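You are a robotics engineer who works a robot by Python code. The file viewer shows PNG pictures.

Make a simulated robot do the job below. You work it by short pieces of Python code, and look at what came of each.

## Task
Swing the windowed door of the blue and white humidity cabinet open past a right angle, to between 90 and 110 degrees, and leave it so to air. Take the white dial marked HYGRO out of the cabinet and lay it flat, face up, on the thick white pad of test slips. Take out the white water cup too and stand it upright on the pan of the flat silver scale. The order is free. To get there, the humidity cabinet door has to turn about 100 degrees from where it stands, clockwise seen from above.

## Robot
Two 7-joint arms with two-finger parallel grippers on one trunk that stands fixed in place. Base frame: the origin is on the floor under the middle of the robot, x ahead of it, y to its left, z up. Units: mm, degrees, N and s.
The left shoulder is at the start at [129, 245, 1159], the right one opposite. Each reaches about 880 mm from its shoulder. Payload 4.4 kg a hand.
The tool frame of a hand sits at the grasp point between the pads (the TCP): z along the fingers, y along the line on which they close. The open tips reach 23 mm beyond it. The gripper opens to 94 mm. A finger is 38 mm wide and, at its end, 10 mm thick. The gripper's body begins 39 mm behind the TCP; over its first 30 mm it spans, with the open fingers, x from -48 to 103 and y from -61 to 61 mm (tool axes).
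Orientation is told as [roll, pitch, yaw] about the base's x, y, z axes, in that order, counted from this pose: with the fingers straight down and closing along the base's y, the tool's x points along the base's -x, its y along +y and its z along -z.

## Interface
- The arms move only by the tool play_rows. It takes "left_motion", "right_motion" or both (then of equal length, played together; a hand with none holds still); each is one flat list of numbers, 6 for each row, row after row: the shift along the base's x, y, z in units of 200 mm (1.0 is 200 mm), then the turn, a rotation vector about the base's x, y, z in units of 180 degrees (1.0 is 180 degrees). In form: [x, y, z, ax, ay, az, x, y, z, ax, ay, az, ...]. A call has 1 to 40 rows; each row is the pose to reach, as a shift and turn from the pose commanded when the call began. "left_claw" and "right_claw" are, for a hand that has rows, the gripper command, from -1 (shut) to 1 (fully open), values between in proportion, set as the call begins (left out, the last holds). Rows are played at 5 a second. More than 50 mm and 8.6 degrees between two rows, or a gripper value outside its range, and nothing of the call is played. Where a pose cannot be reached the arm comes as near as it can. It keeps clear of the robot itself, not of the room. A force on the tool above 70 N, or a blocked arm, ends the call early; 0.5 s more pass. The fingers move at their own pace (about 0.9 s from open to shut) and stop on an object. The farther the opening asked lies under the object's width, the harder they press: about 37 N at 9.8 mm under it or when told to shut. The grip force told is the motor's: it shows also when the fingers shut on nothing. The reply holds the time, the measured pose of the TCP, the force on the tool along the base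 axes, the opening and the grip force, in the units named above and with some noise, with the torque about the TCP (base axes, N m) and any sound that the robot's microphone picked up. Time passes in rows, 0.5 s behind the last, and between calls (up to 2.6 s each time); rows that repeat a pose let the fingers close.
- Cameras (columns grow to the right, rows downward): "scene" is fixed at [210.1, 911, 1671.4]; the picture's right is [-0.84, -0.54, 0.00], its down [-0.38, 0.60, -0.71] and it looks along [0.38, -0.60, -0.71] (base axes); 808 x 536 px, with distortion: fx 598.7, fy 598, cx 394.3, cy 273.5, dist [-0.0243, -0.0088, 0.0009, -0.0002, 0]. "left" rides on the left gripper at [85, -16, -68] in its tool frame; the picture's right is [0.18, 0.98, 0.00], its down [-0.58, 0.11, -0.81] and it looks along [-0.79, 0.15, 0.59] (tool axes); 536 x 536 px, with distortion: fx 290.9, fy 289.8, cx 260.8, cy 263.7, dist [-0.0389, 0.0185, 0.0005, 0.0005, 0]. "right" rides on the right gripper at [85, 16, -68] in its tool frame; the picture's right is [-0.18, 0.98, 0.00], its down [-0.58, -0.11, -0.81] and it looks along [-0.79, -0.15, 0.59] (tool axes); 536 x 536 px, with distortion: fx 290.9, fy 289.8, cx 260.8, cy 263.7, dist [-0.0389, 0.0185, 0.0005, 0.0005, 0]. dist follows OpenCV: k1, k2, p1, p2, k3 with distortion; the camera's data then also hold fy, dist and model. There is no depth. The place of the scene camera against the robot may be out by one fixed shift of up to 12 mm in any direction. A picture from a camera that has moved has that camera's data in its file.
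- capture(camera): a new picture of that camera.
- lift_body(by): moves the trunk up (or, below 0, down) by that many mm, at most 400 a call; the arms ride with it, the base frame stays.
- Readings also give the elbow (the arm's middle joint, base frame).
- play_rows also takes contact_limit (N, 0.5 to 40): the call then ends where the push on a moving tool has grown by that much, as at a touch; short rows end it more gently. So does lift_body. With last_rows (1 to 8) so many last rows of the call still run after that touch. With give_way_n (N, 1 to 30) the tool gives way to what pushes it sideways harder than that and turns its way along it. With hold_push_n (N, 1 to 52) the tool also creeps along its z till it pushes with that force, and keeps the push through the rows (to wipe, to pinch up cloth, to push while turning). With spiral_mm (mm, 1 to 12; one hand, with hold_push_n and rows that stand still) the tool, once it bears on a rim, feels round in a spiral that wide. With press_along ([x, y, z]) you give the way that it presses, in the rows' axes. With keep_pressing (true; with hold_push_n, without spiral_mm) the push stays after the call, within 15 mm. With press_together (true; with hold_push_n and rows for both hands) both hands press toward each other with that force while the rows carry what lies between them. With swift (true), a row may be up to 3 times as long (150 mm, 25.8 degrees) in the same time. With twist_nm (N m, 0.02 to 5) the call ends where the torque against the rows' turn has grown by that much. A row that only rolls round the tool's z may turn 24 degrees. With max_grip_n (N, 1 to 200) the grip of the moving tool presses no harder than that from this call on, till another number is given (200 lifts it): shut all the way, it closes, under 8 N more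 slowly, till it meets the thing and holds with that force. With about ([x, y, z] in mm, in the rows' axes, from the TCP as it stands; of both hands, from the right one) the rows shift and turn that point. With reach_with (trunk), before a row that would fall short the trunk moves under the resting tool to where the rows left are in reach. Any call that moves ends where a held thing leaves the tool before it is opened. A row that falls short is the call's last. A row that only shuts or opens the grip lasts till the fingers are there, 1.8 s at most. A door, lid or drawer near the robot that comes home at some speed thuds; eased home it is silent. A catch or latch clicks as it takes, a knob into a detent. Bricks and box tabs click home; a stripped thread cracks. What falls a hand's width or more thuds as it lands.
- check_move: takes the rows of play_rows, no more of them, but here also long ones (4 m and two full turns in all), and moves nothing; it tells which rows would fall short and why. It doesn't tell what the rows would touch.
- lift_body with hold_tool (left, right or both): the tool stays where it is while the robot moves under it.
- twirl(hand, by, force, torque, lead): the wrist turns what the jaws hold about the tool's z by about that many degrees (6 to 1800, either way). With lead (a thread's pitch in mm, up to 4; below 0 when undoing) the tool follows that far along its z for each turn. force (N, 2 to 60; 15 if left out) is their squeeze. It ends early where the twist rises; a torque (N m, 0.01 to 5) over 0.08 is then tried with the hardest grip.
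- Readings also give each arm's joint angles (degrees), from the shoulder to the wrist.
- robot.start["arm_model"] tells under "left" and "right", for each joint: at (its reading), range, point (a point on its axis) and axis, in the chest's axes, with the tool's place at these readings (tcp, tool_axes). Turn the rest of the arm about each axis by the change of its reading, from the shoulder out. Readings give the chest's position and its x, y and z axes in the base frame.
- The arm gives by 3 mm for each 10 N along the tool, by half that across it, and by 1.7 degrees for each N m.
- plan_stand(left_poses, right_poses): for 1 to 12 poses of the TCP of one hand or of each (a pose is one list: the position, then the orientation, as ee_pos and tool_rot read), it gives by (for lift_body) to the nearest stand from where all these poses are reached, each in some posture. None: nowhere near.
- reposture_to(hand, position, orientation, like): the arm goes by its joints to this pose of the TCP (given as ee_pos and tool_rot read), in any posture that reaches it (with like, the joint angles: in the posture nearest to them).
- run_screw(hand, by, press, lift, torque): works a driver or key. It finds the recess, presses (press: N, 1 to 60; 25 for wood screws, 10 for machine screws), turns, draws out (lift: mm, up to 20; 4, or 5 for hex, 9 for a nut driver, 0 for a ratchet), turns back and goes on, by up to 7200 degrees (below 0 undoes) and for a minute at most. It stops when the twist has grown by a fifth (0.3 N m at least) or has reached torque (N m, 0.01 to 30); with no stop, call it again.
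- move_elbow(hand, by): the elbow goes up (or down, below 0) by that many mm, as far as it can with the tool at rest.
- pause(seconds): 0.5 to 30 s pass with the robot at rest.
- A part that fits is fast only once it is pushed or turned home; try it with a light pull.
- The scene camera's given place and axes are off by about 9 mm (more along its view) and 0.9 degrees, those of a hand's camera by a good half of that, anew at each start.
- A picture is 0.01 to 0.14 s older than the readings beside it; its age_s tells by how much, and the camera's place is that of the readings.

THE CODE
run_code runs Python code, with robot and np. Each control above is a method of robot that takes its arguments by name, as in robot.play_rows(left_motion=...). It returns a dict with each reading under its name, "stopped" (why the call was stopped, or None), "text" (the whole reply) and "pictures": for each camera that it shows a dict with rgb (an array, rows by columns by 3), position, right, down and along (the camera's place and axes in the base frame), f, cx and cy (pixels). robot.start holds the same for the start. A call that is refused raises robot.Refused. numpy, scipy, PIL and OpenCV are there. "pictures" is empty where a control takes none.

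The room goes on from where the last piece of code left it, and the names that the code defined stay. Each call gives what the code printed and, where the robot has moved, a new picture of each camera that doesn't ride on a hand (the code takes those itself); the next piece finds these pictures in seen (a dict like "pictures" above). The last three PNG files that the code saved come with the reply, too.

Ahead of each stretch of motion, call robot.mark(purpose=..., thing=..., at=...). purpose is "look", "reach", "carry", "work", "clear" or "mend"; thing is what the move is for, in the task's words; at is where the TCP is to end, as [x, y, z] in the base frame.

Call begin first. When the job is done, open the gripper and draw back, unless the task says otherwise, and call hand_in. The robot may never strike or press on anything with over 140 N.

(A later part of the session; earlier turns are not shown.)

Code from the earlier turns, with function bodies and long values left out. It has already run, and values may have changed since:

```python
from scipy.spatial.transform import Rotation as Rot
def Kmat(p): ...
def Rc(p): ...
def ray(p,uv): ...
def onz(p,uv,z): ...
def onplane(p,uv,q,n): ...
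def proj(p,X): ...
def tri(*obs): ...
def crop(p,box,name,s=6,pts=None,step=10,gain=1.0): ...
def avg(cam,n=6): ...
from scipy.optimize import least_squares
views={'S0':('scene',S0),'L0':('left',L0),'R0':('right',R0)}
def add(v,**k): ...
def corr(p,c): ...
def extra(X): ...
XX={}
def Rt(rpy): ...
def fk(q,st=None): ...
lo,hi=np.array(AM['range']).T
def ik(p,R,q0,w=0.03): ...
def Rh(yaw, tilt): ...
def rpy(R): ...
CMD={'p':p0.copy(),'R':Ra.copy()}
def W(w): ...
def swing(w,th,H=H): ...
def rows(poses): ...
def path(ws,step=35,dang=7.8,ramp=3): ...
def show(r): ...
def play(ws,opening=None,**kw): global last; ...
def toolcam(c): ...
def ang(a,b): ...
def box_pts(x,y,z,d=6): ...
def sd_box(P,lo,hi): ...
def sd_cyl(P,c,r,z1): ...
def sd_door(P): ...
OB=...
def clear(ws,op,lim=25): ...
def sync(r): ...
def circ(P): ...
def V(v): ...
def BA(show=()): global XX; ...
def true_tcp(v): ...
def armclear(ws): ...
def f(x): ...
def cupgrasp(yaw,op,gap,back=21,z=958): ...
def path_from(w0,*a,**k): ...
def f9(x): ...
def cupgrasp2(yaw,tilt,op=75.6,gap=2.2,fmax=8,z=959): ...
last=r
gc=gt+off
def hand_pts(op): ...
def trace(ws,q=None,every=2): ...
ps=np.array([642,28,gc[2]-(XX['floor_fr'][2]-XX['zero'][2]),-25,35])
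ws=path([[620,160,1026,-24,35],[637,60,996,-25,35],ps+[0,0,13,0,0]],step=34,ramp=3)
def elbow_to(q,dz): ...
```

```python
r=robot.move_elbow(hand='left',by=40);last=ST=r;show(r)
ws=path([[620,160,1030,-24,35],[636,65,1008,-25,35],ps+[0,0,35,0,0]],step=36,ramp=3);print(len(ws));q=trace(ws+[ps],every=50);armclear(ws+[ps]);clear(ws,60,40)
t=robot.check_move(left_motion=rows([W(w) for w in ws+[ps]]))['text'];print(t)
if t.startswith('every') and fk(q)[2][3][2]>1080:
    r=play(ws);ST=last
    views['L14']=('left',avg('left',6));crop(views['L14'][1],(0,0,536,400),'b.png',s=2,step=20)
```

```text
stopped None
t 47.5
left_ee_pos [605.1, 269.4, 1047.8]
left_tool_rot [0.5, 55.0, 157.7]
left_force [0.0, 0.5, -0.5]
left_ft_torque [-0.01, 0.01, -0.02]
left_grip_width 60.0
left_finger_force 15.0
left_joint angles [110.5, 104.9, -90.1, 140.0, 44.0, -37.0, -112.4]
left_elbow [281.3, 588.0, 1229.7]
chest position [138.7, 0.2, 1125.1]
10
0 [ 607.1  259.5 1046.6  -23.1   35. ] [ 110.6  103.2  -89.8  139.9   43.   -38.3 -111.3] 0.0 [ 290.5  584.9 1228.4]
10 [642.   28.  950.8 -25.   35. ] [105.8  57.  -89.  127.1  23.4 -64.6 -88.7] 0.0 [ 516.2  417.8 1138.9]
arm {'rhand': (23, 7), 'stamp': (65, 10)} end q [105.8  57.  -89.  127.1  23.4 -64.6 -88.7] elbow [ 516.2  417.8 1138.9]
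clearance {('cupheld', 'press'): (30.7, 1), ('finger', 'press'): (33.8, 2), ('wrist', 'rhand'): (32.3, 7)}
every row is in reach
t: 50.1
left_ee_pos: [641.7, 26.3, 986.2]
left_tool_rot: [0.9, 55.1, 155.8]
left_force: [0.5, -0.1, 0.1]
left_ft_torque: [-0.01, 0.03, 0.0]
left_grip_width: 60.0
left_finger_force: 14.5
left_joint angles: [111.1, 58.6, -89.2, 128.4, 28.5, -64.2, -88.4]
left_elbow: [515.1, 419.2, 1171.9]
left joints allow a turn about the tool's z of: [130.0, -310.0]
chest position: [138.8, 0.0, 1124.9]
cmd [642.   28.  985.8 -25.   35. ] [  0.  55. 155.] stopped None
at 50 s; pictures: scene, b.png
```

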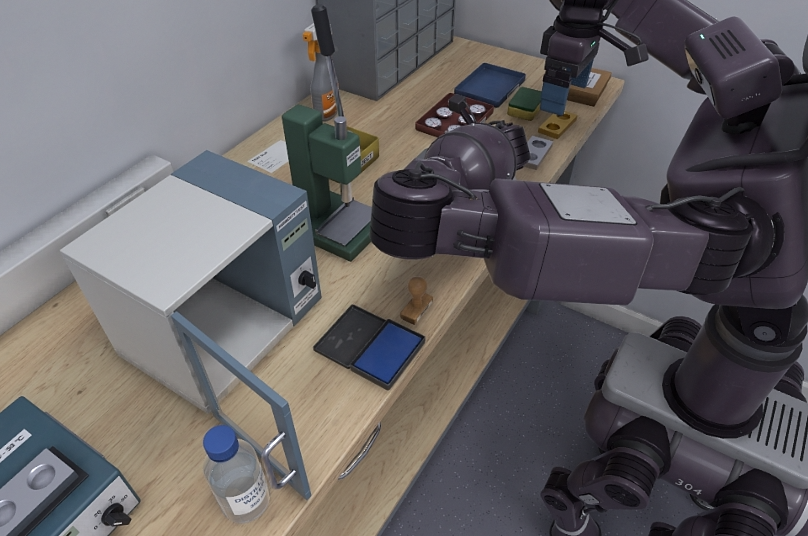

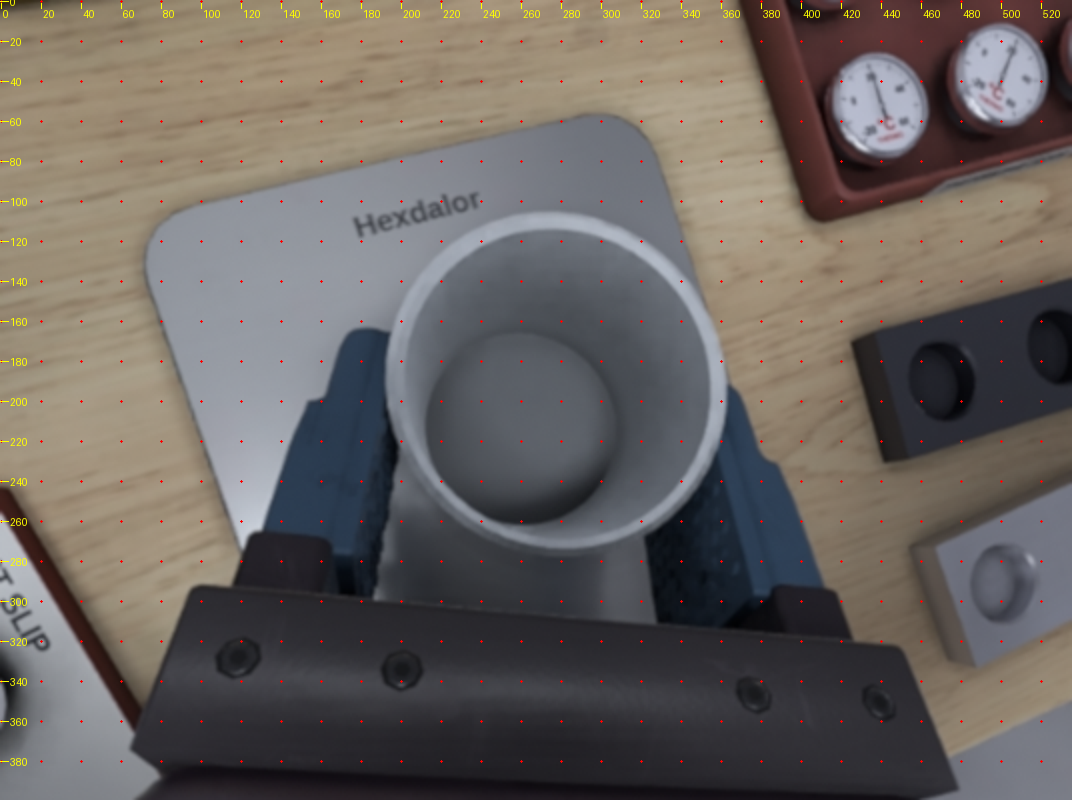

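```python
w=CMD['w'].copy()
zs=[5,10,15,20,25,28.5,31,32.5,34,35.3,36.6,38,39.3,40.6]
r=play([w-[0,0,z,0,0] for z in zs],contact_limit=2.5);ST=last
p=avg('left',3);crop(p,(0,0,536,400),'b.png',s=2,step=20)
p=avg('right',3);crop(p,(100,40,536,340),'a.png',s=2,step=20)
```

```text
t: 52.9
left_ee_pos: [642.2, 28.7, 952.3]
left_tool_rot: [0.7, 55.1, 155.6]
left_force: [0.3, 0.2, 0.5]
left_ft_torque: [-0.01, 0.0, -0.02]
left_grip_width: 60.0
left_finger_force: 14.0
left_joint angles: [107.3, 57.3, -90.6, 127.3, 23.2, -64.0, -87.0]
left_elbow: [519.0, 416.5, 1146.7]
left joints allow a turn about the tool's z of: [140.0, -300.0]
chest position: [138.8, 0.0, 1124.9]
stopped in row 12 (left hand): the force on the tool changed by as much as was asked; the commanded pose now lies on the row's line, as far along as the tool got
cmd [642.2  28.7 952.3 -25.   34.9] [  0.7  55.1 155.6] stopped stopped in row 12 (left hand): the force on the tool changed by as much as was asked; the commanded pose now lies on the row's line, as far along as the tool got
at 53 s; pictures: scene, b.png, a.png
```

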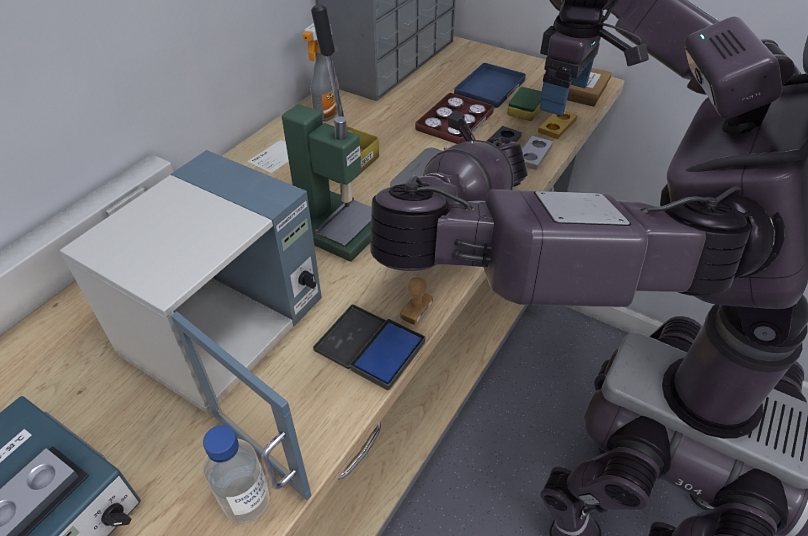

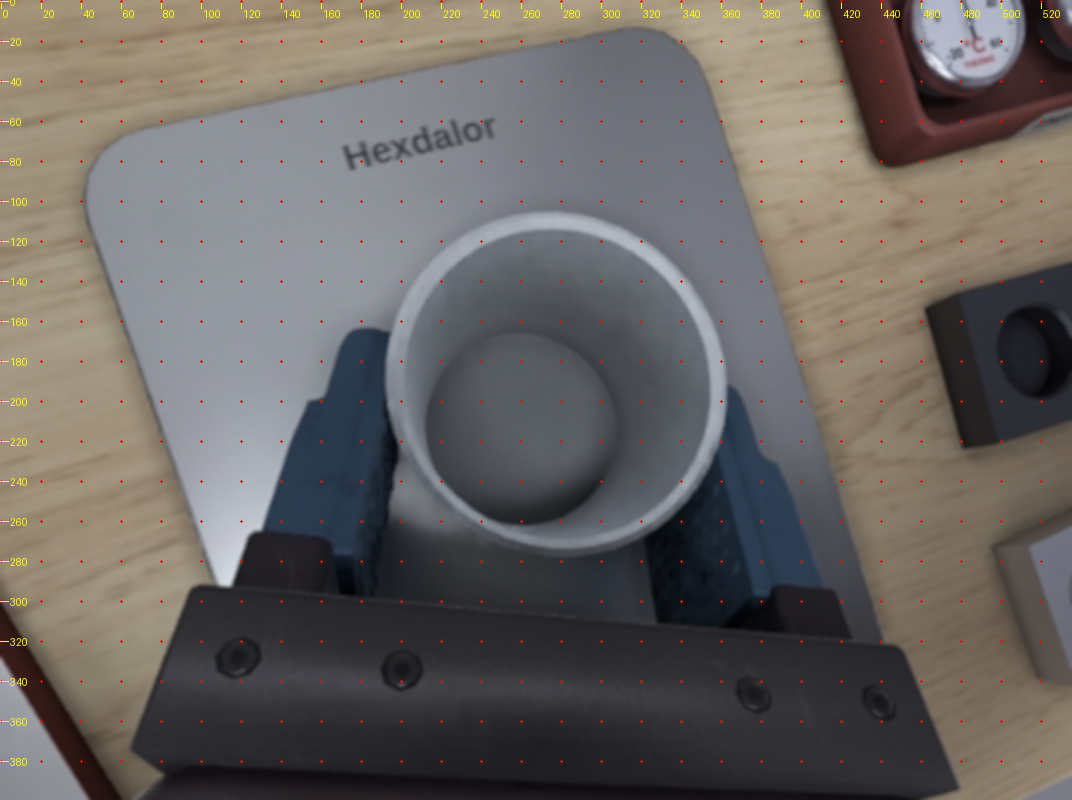

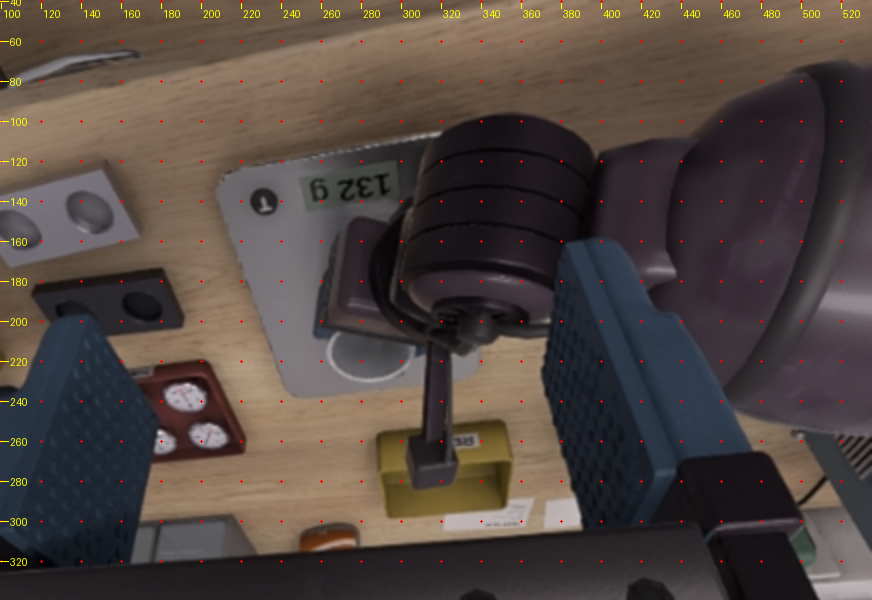

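```python
HELD=False;w=CMD['w'].copy()
OB['cup']=lambda P:sd_cyl(P,w[:2]+20.5*np.array([.906,-.423]),31,965)
end=[590,160,1040,-27,35]
ws=path([w+[-27,12.6,14,0,0],w+[-46,32,42,0,0],end],step=34,ramp=3);clear(ws,90,45);armclear(ws)
t=robot.check_move(left_motion=rows([W(x) for x in ws]))['text'];print(t)
robot.mark(purpose='clear',thing='white water cup',at=end[:3])
r=play([w],opening=94)
if t.startswith('every') and r['left_grip_width']>80:
    r=play(ws)
    views['SE']=('scene',avg('scene',8));crop(views['SE'][1],(40,100,560,536),'a.png',s=3,step=20)
    p=avg('right',3);crop(p,(100,40,536,340),'b.png',s=2,step=20)
    views['LE']=('left',avg('left',3));crop(views['LE'][1],(0,0,536,400),'c.png',s=2,step=20)
```

```text
clearance {('finger', 'table'): (23.6, 0), ('finger', 'cup'): (13.2, 0), ('body', 'table'): (43.7, 0), ('body', 'cup'): (32.9, 0), ('wrist', 'rhand'): (28.3, 3)}
arm {'stamp': (69, 0), 'rhand': (20, 3)} end q [113.6  87.6 -89.2 143.9  36.1 -51.5 -98.8] elbow [ 383.8  544.2 1221.1]
every row is in reach
t: 53.8
left_ee_pos: [642.0, 29.2, 952.0]
left_tool_rot: [-0.4, 55.0, 154.7]
left_force: [-0.4, 0.6, -0.1]
left_ft_torque: [-0.03, -0.04, 0.02]
left_grip_width: 94.1
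left_finger_force: 0.2
left_joint angles: [107.5, 57.2, -90.8, 127.2, 23.5, -64.3, -87.5]
left_elbow: [518.3, 415.8, 1149.1]
left joints allow a turn about the tool's z of: [140.0, -300.0]
chest position: [138.9, 0.0, 1124.9]
cmd [642.2  28.7 952.3 -25.   34.9] [  0.   55.1 155. ] stopped None
t: 55.9
left_ee_pos: [589.4, 158.7, 1041.2]
left_tool_rot: [-0.3, 54.9, 152.8]
left_force: [0.9, -0.3, 0.5]
left_ft_torque: [-0.03, -0.04, -0.02]
left_grip_width: 94.1
left_finger_force: 0.0
left_joint angles: [93.8, 85.7, -65.9, 143.9, 40.4, -57.3, -106.9]
left_elbow: [385.1, 556.4, 1173.2]
left joints allow a turn about the tool's z of: [60.0, -350.0]
chest position: [138.6, -0.2, 1124.7]
cmd [ 590.  160. 1040.  -27.   35.] [  0.  55. 153.] stopped None
at 56 s; pictures: scene, a.png, b.png, c.png
```

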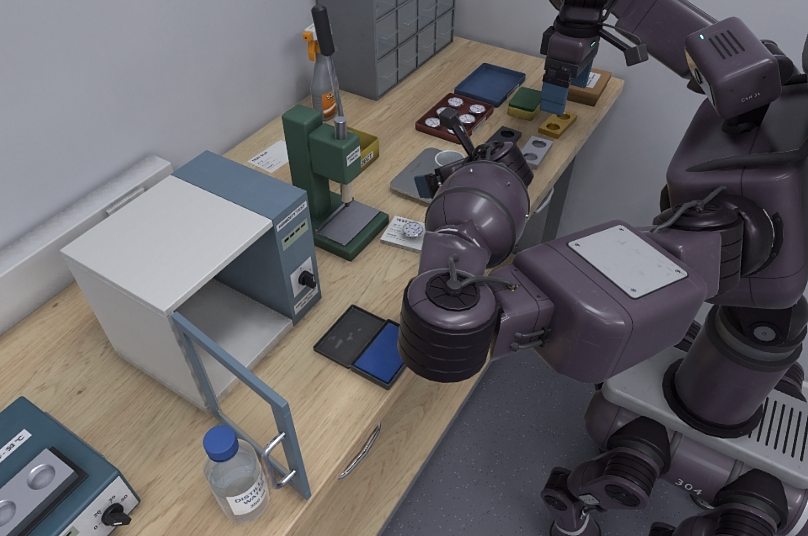

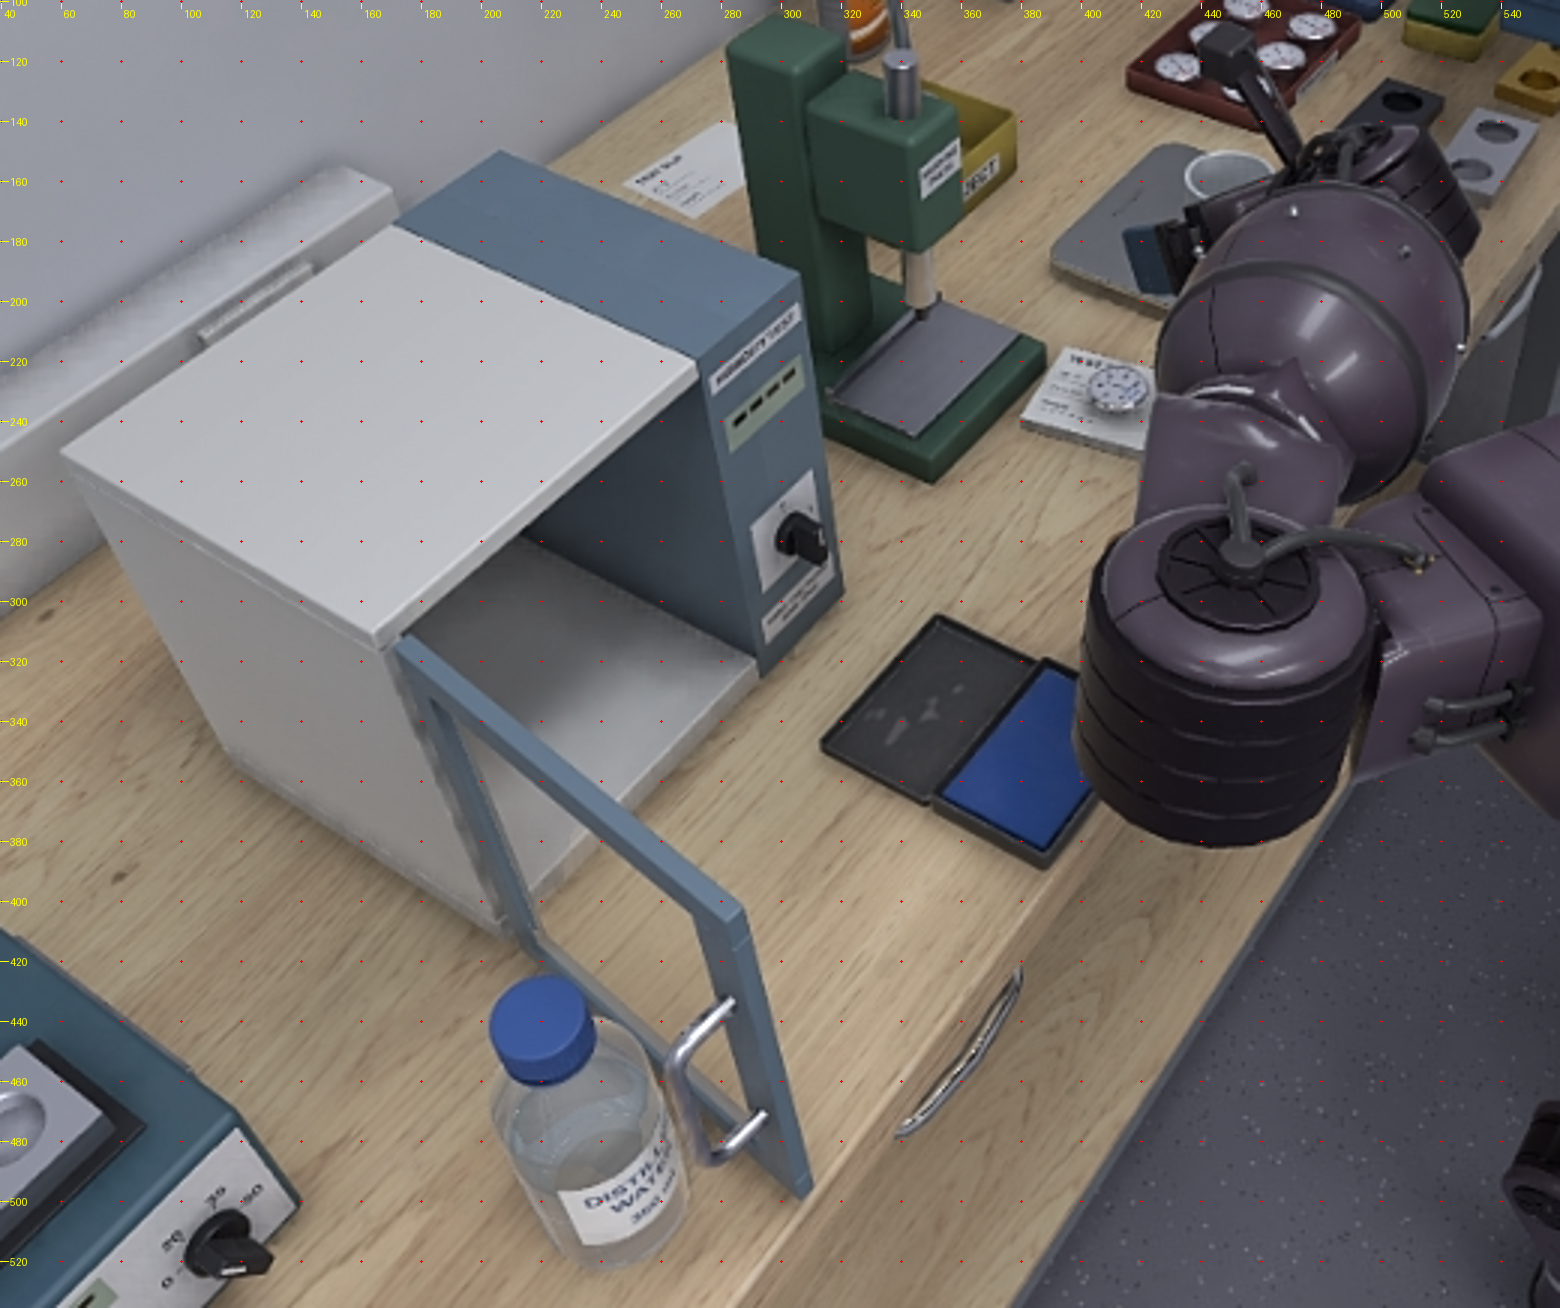

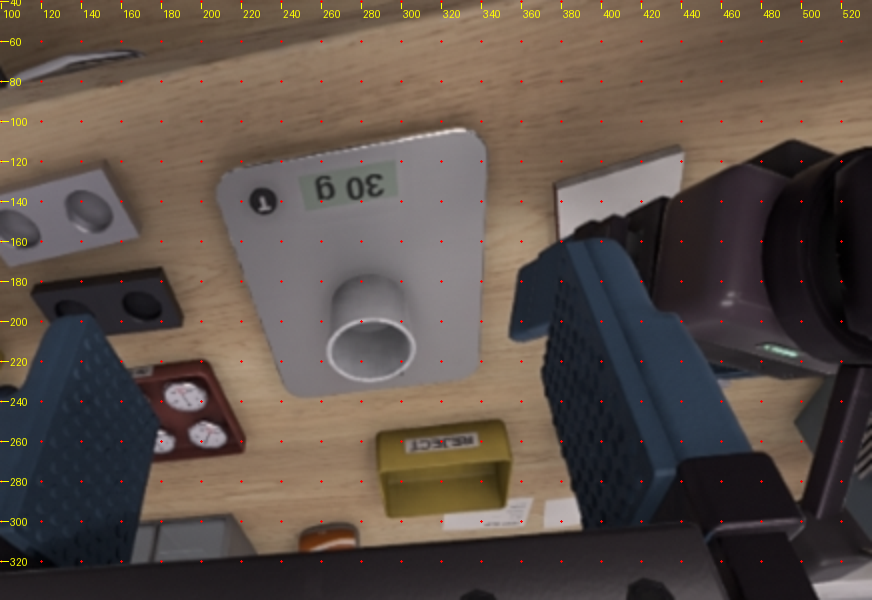

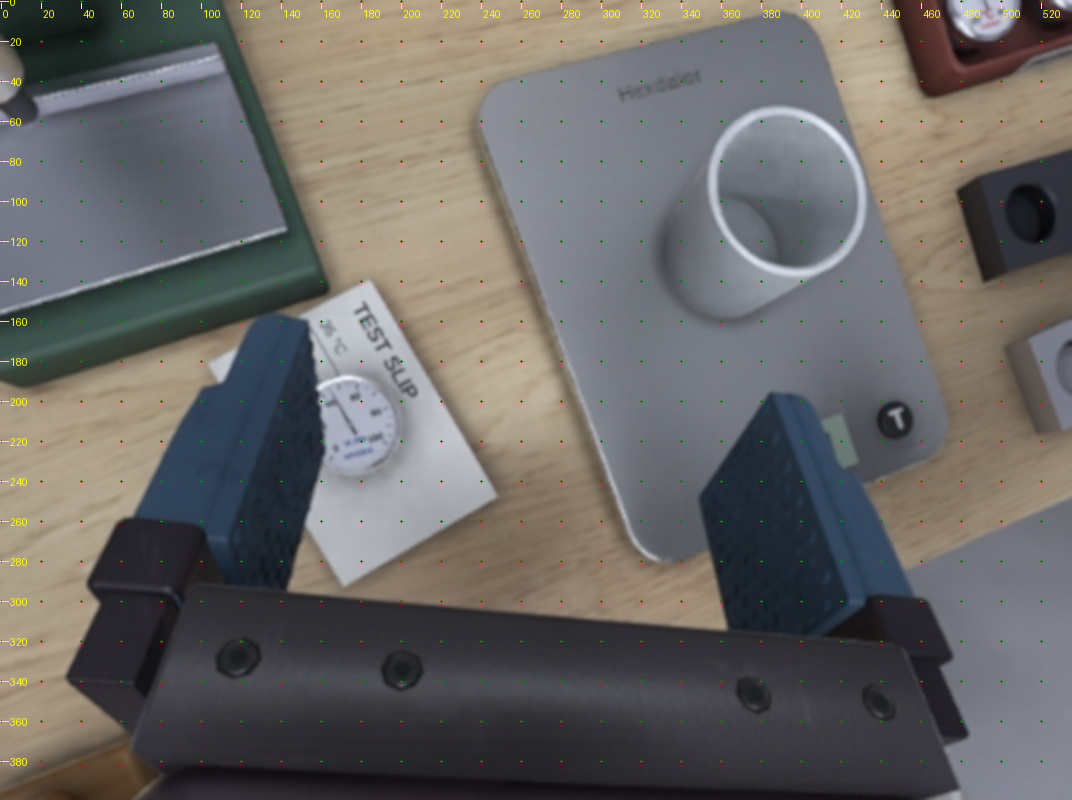

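```python
s=V('SE');zt=XX['door_tr'][2]
a,b=onz(s,(175.3,311),zt),onz(s,(287.3,402.3),zt)
print(a,b,'door',ang(a,b),'cabinet front',ang(XX['top_fl'],XX['top_fr']))
```

```text
[ 678.   674.9 1135.5] [ 487.3  699.7 1135.5] door 97.39740886941782 cabinet front -0.45101241524322616
at 56 s; pictures: none, as the robot has not moved
```

Request:
hand_in()

```text
Handed in.
```

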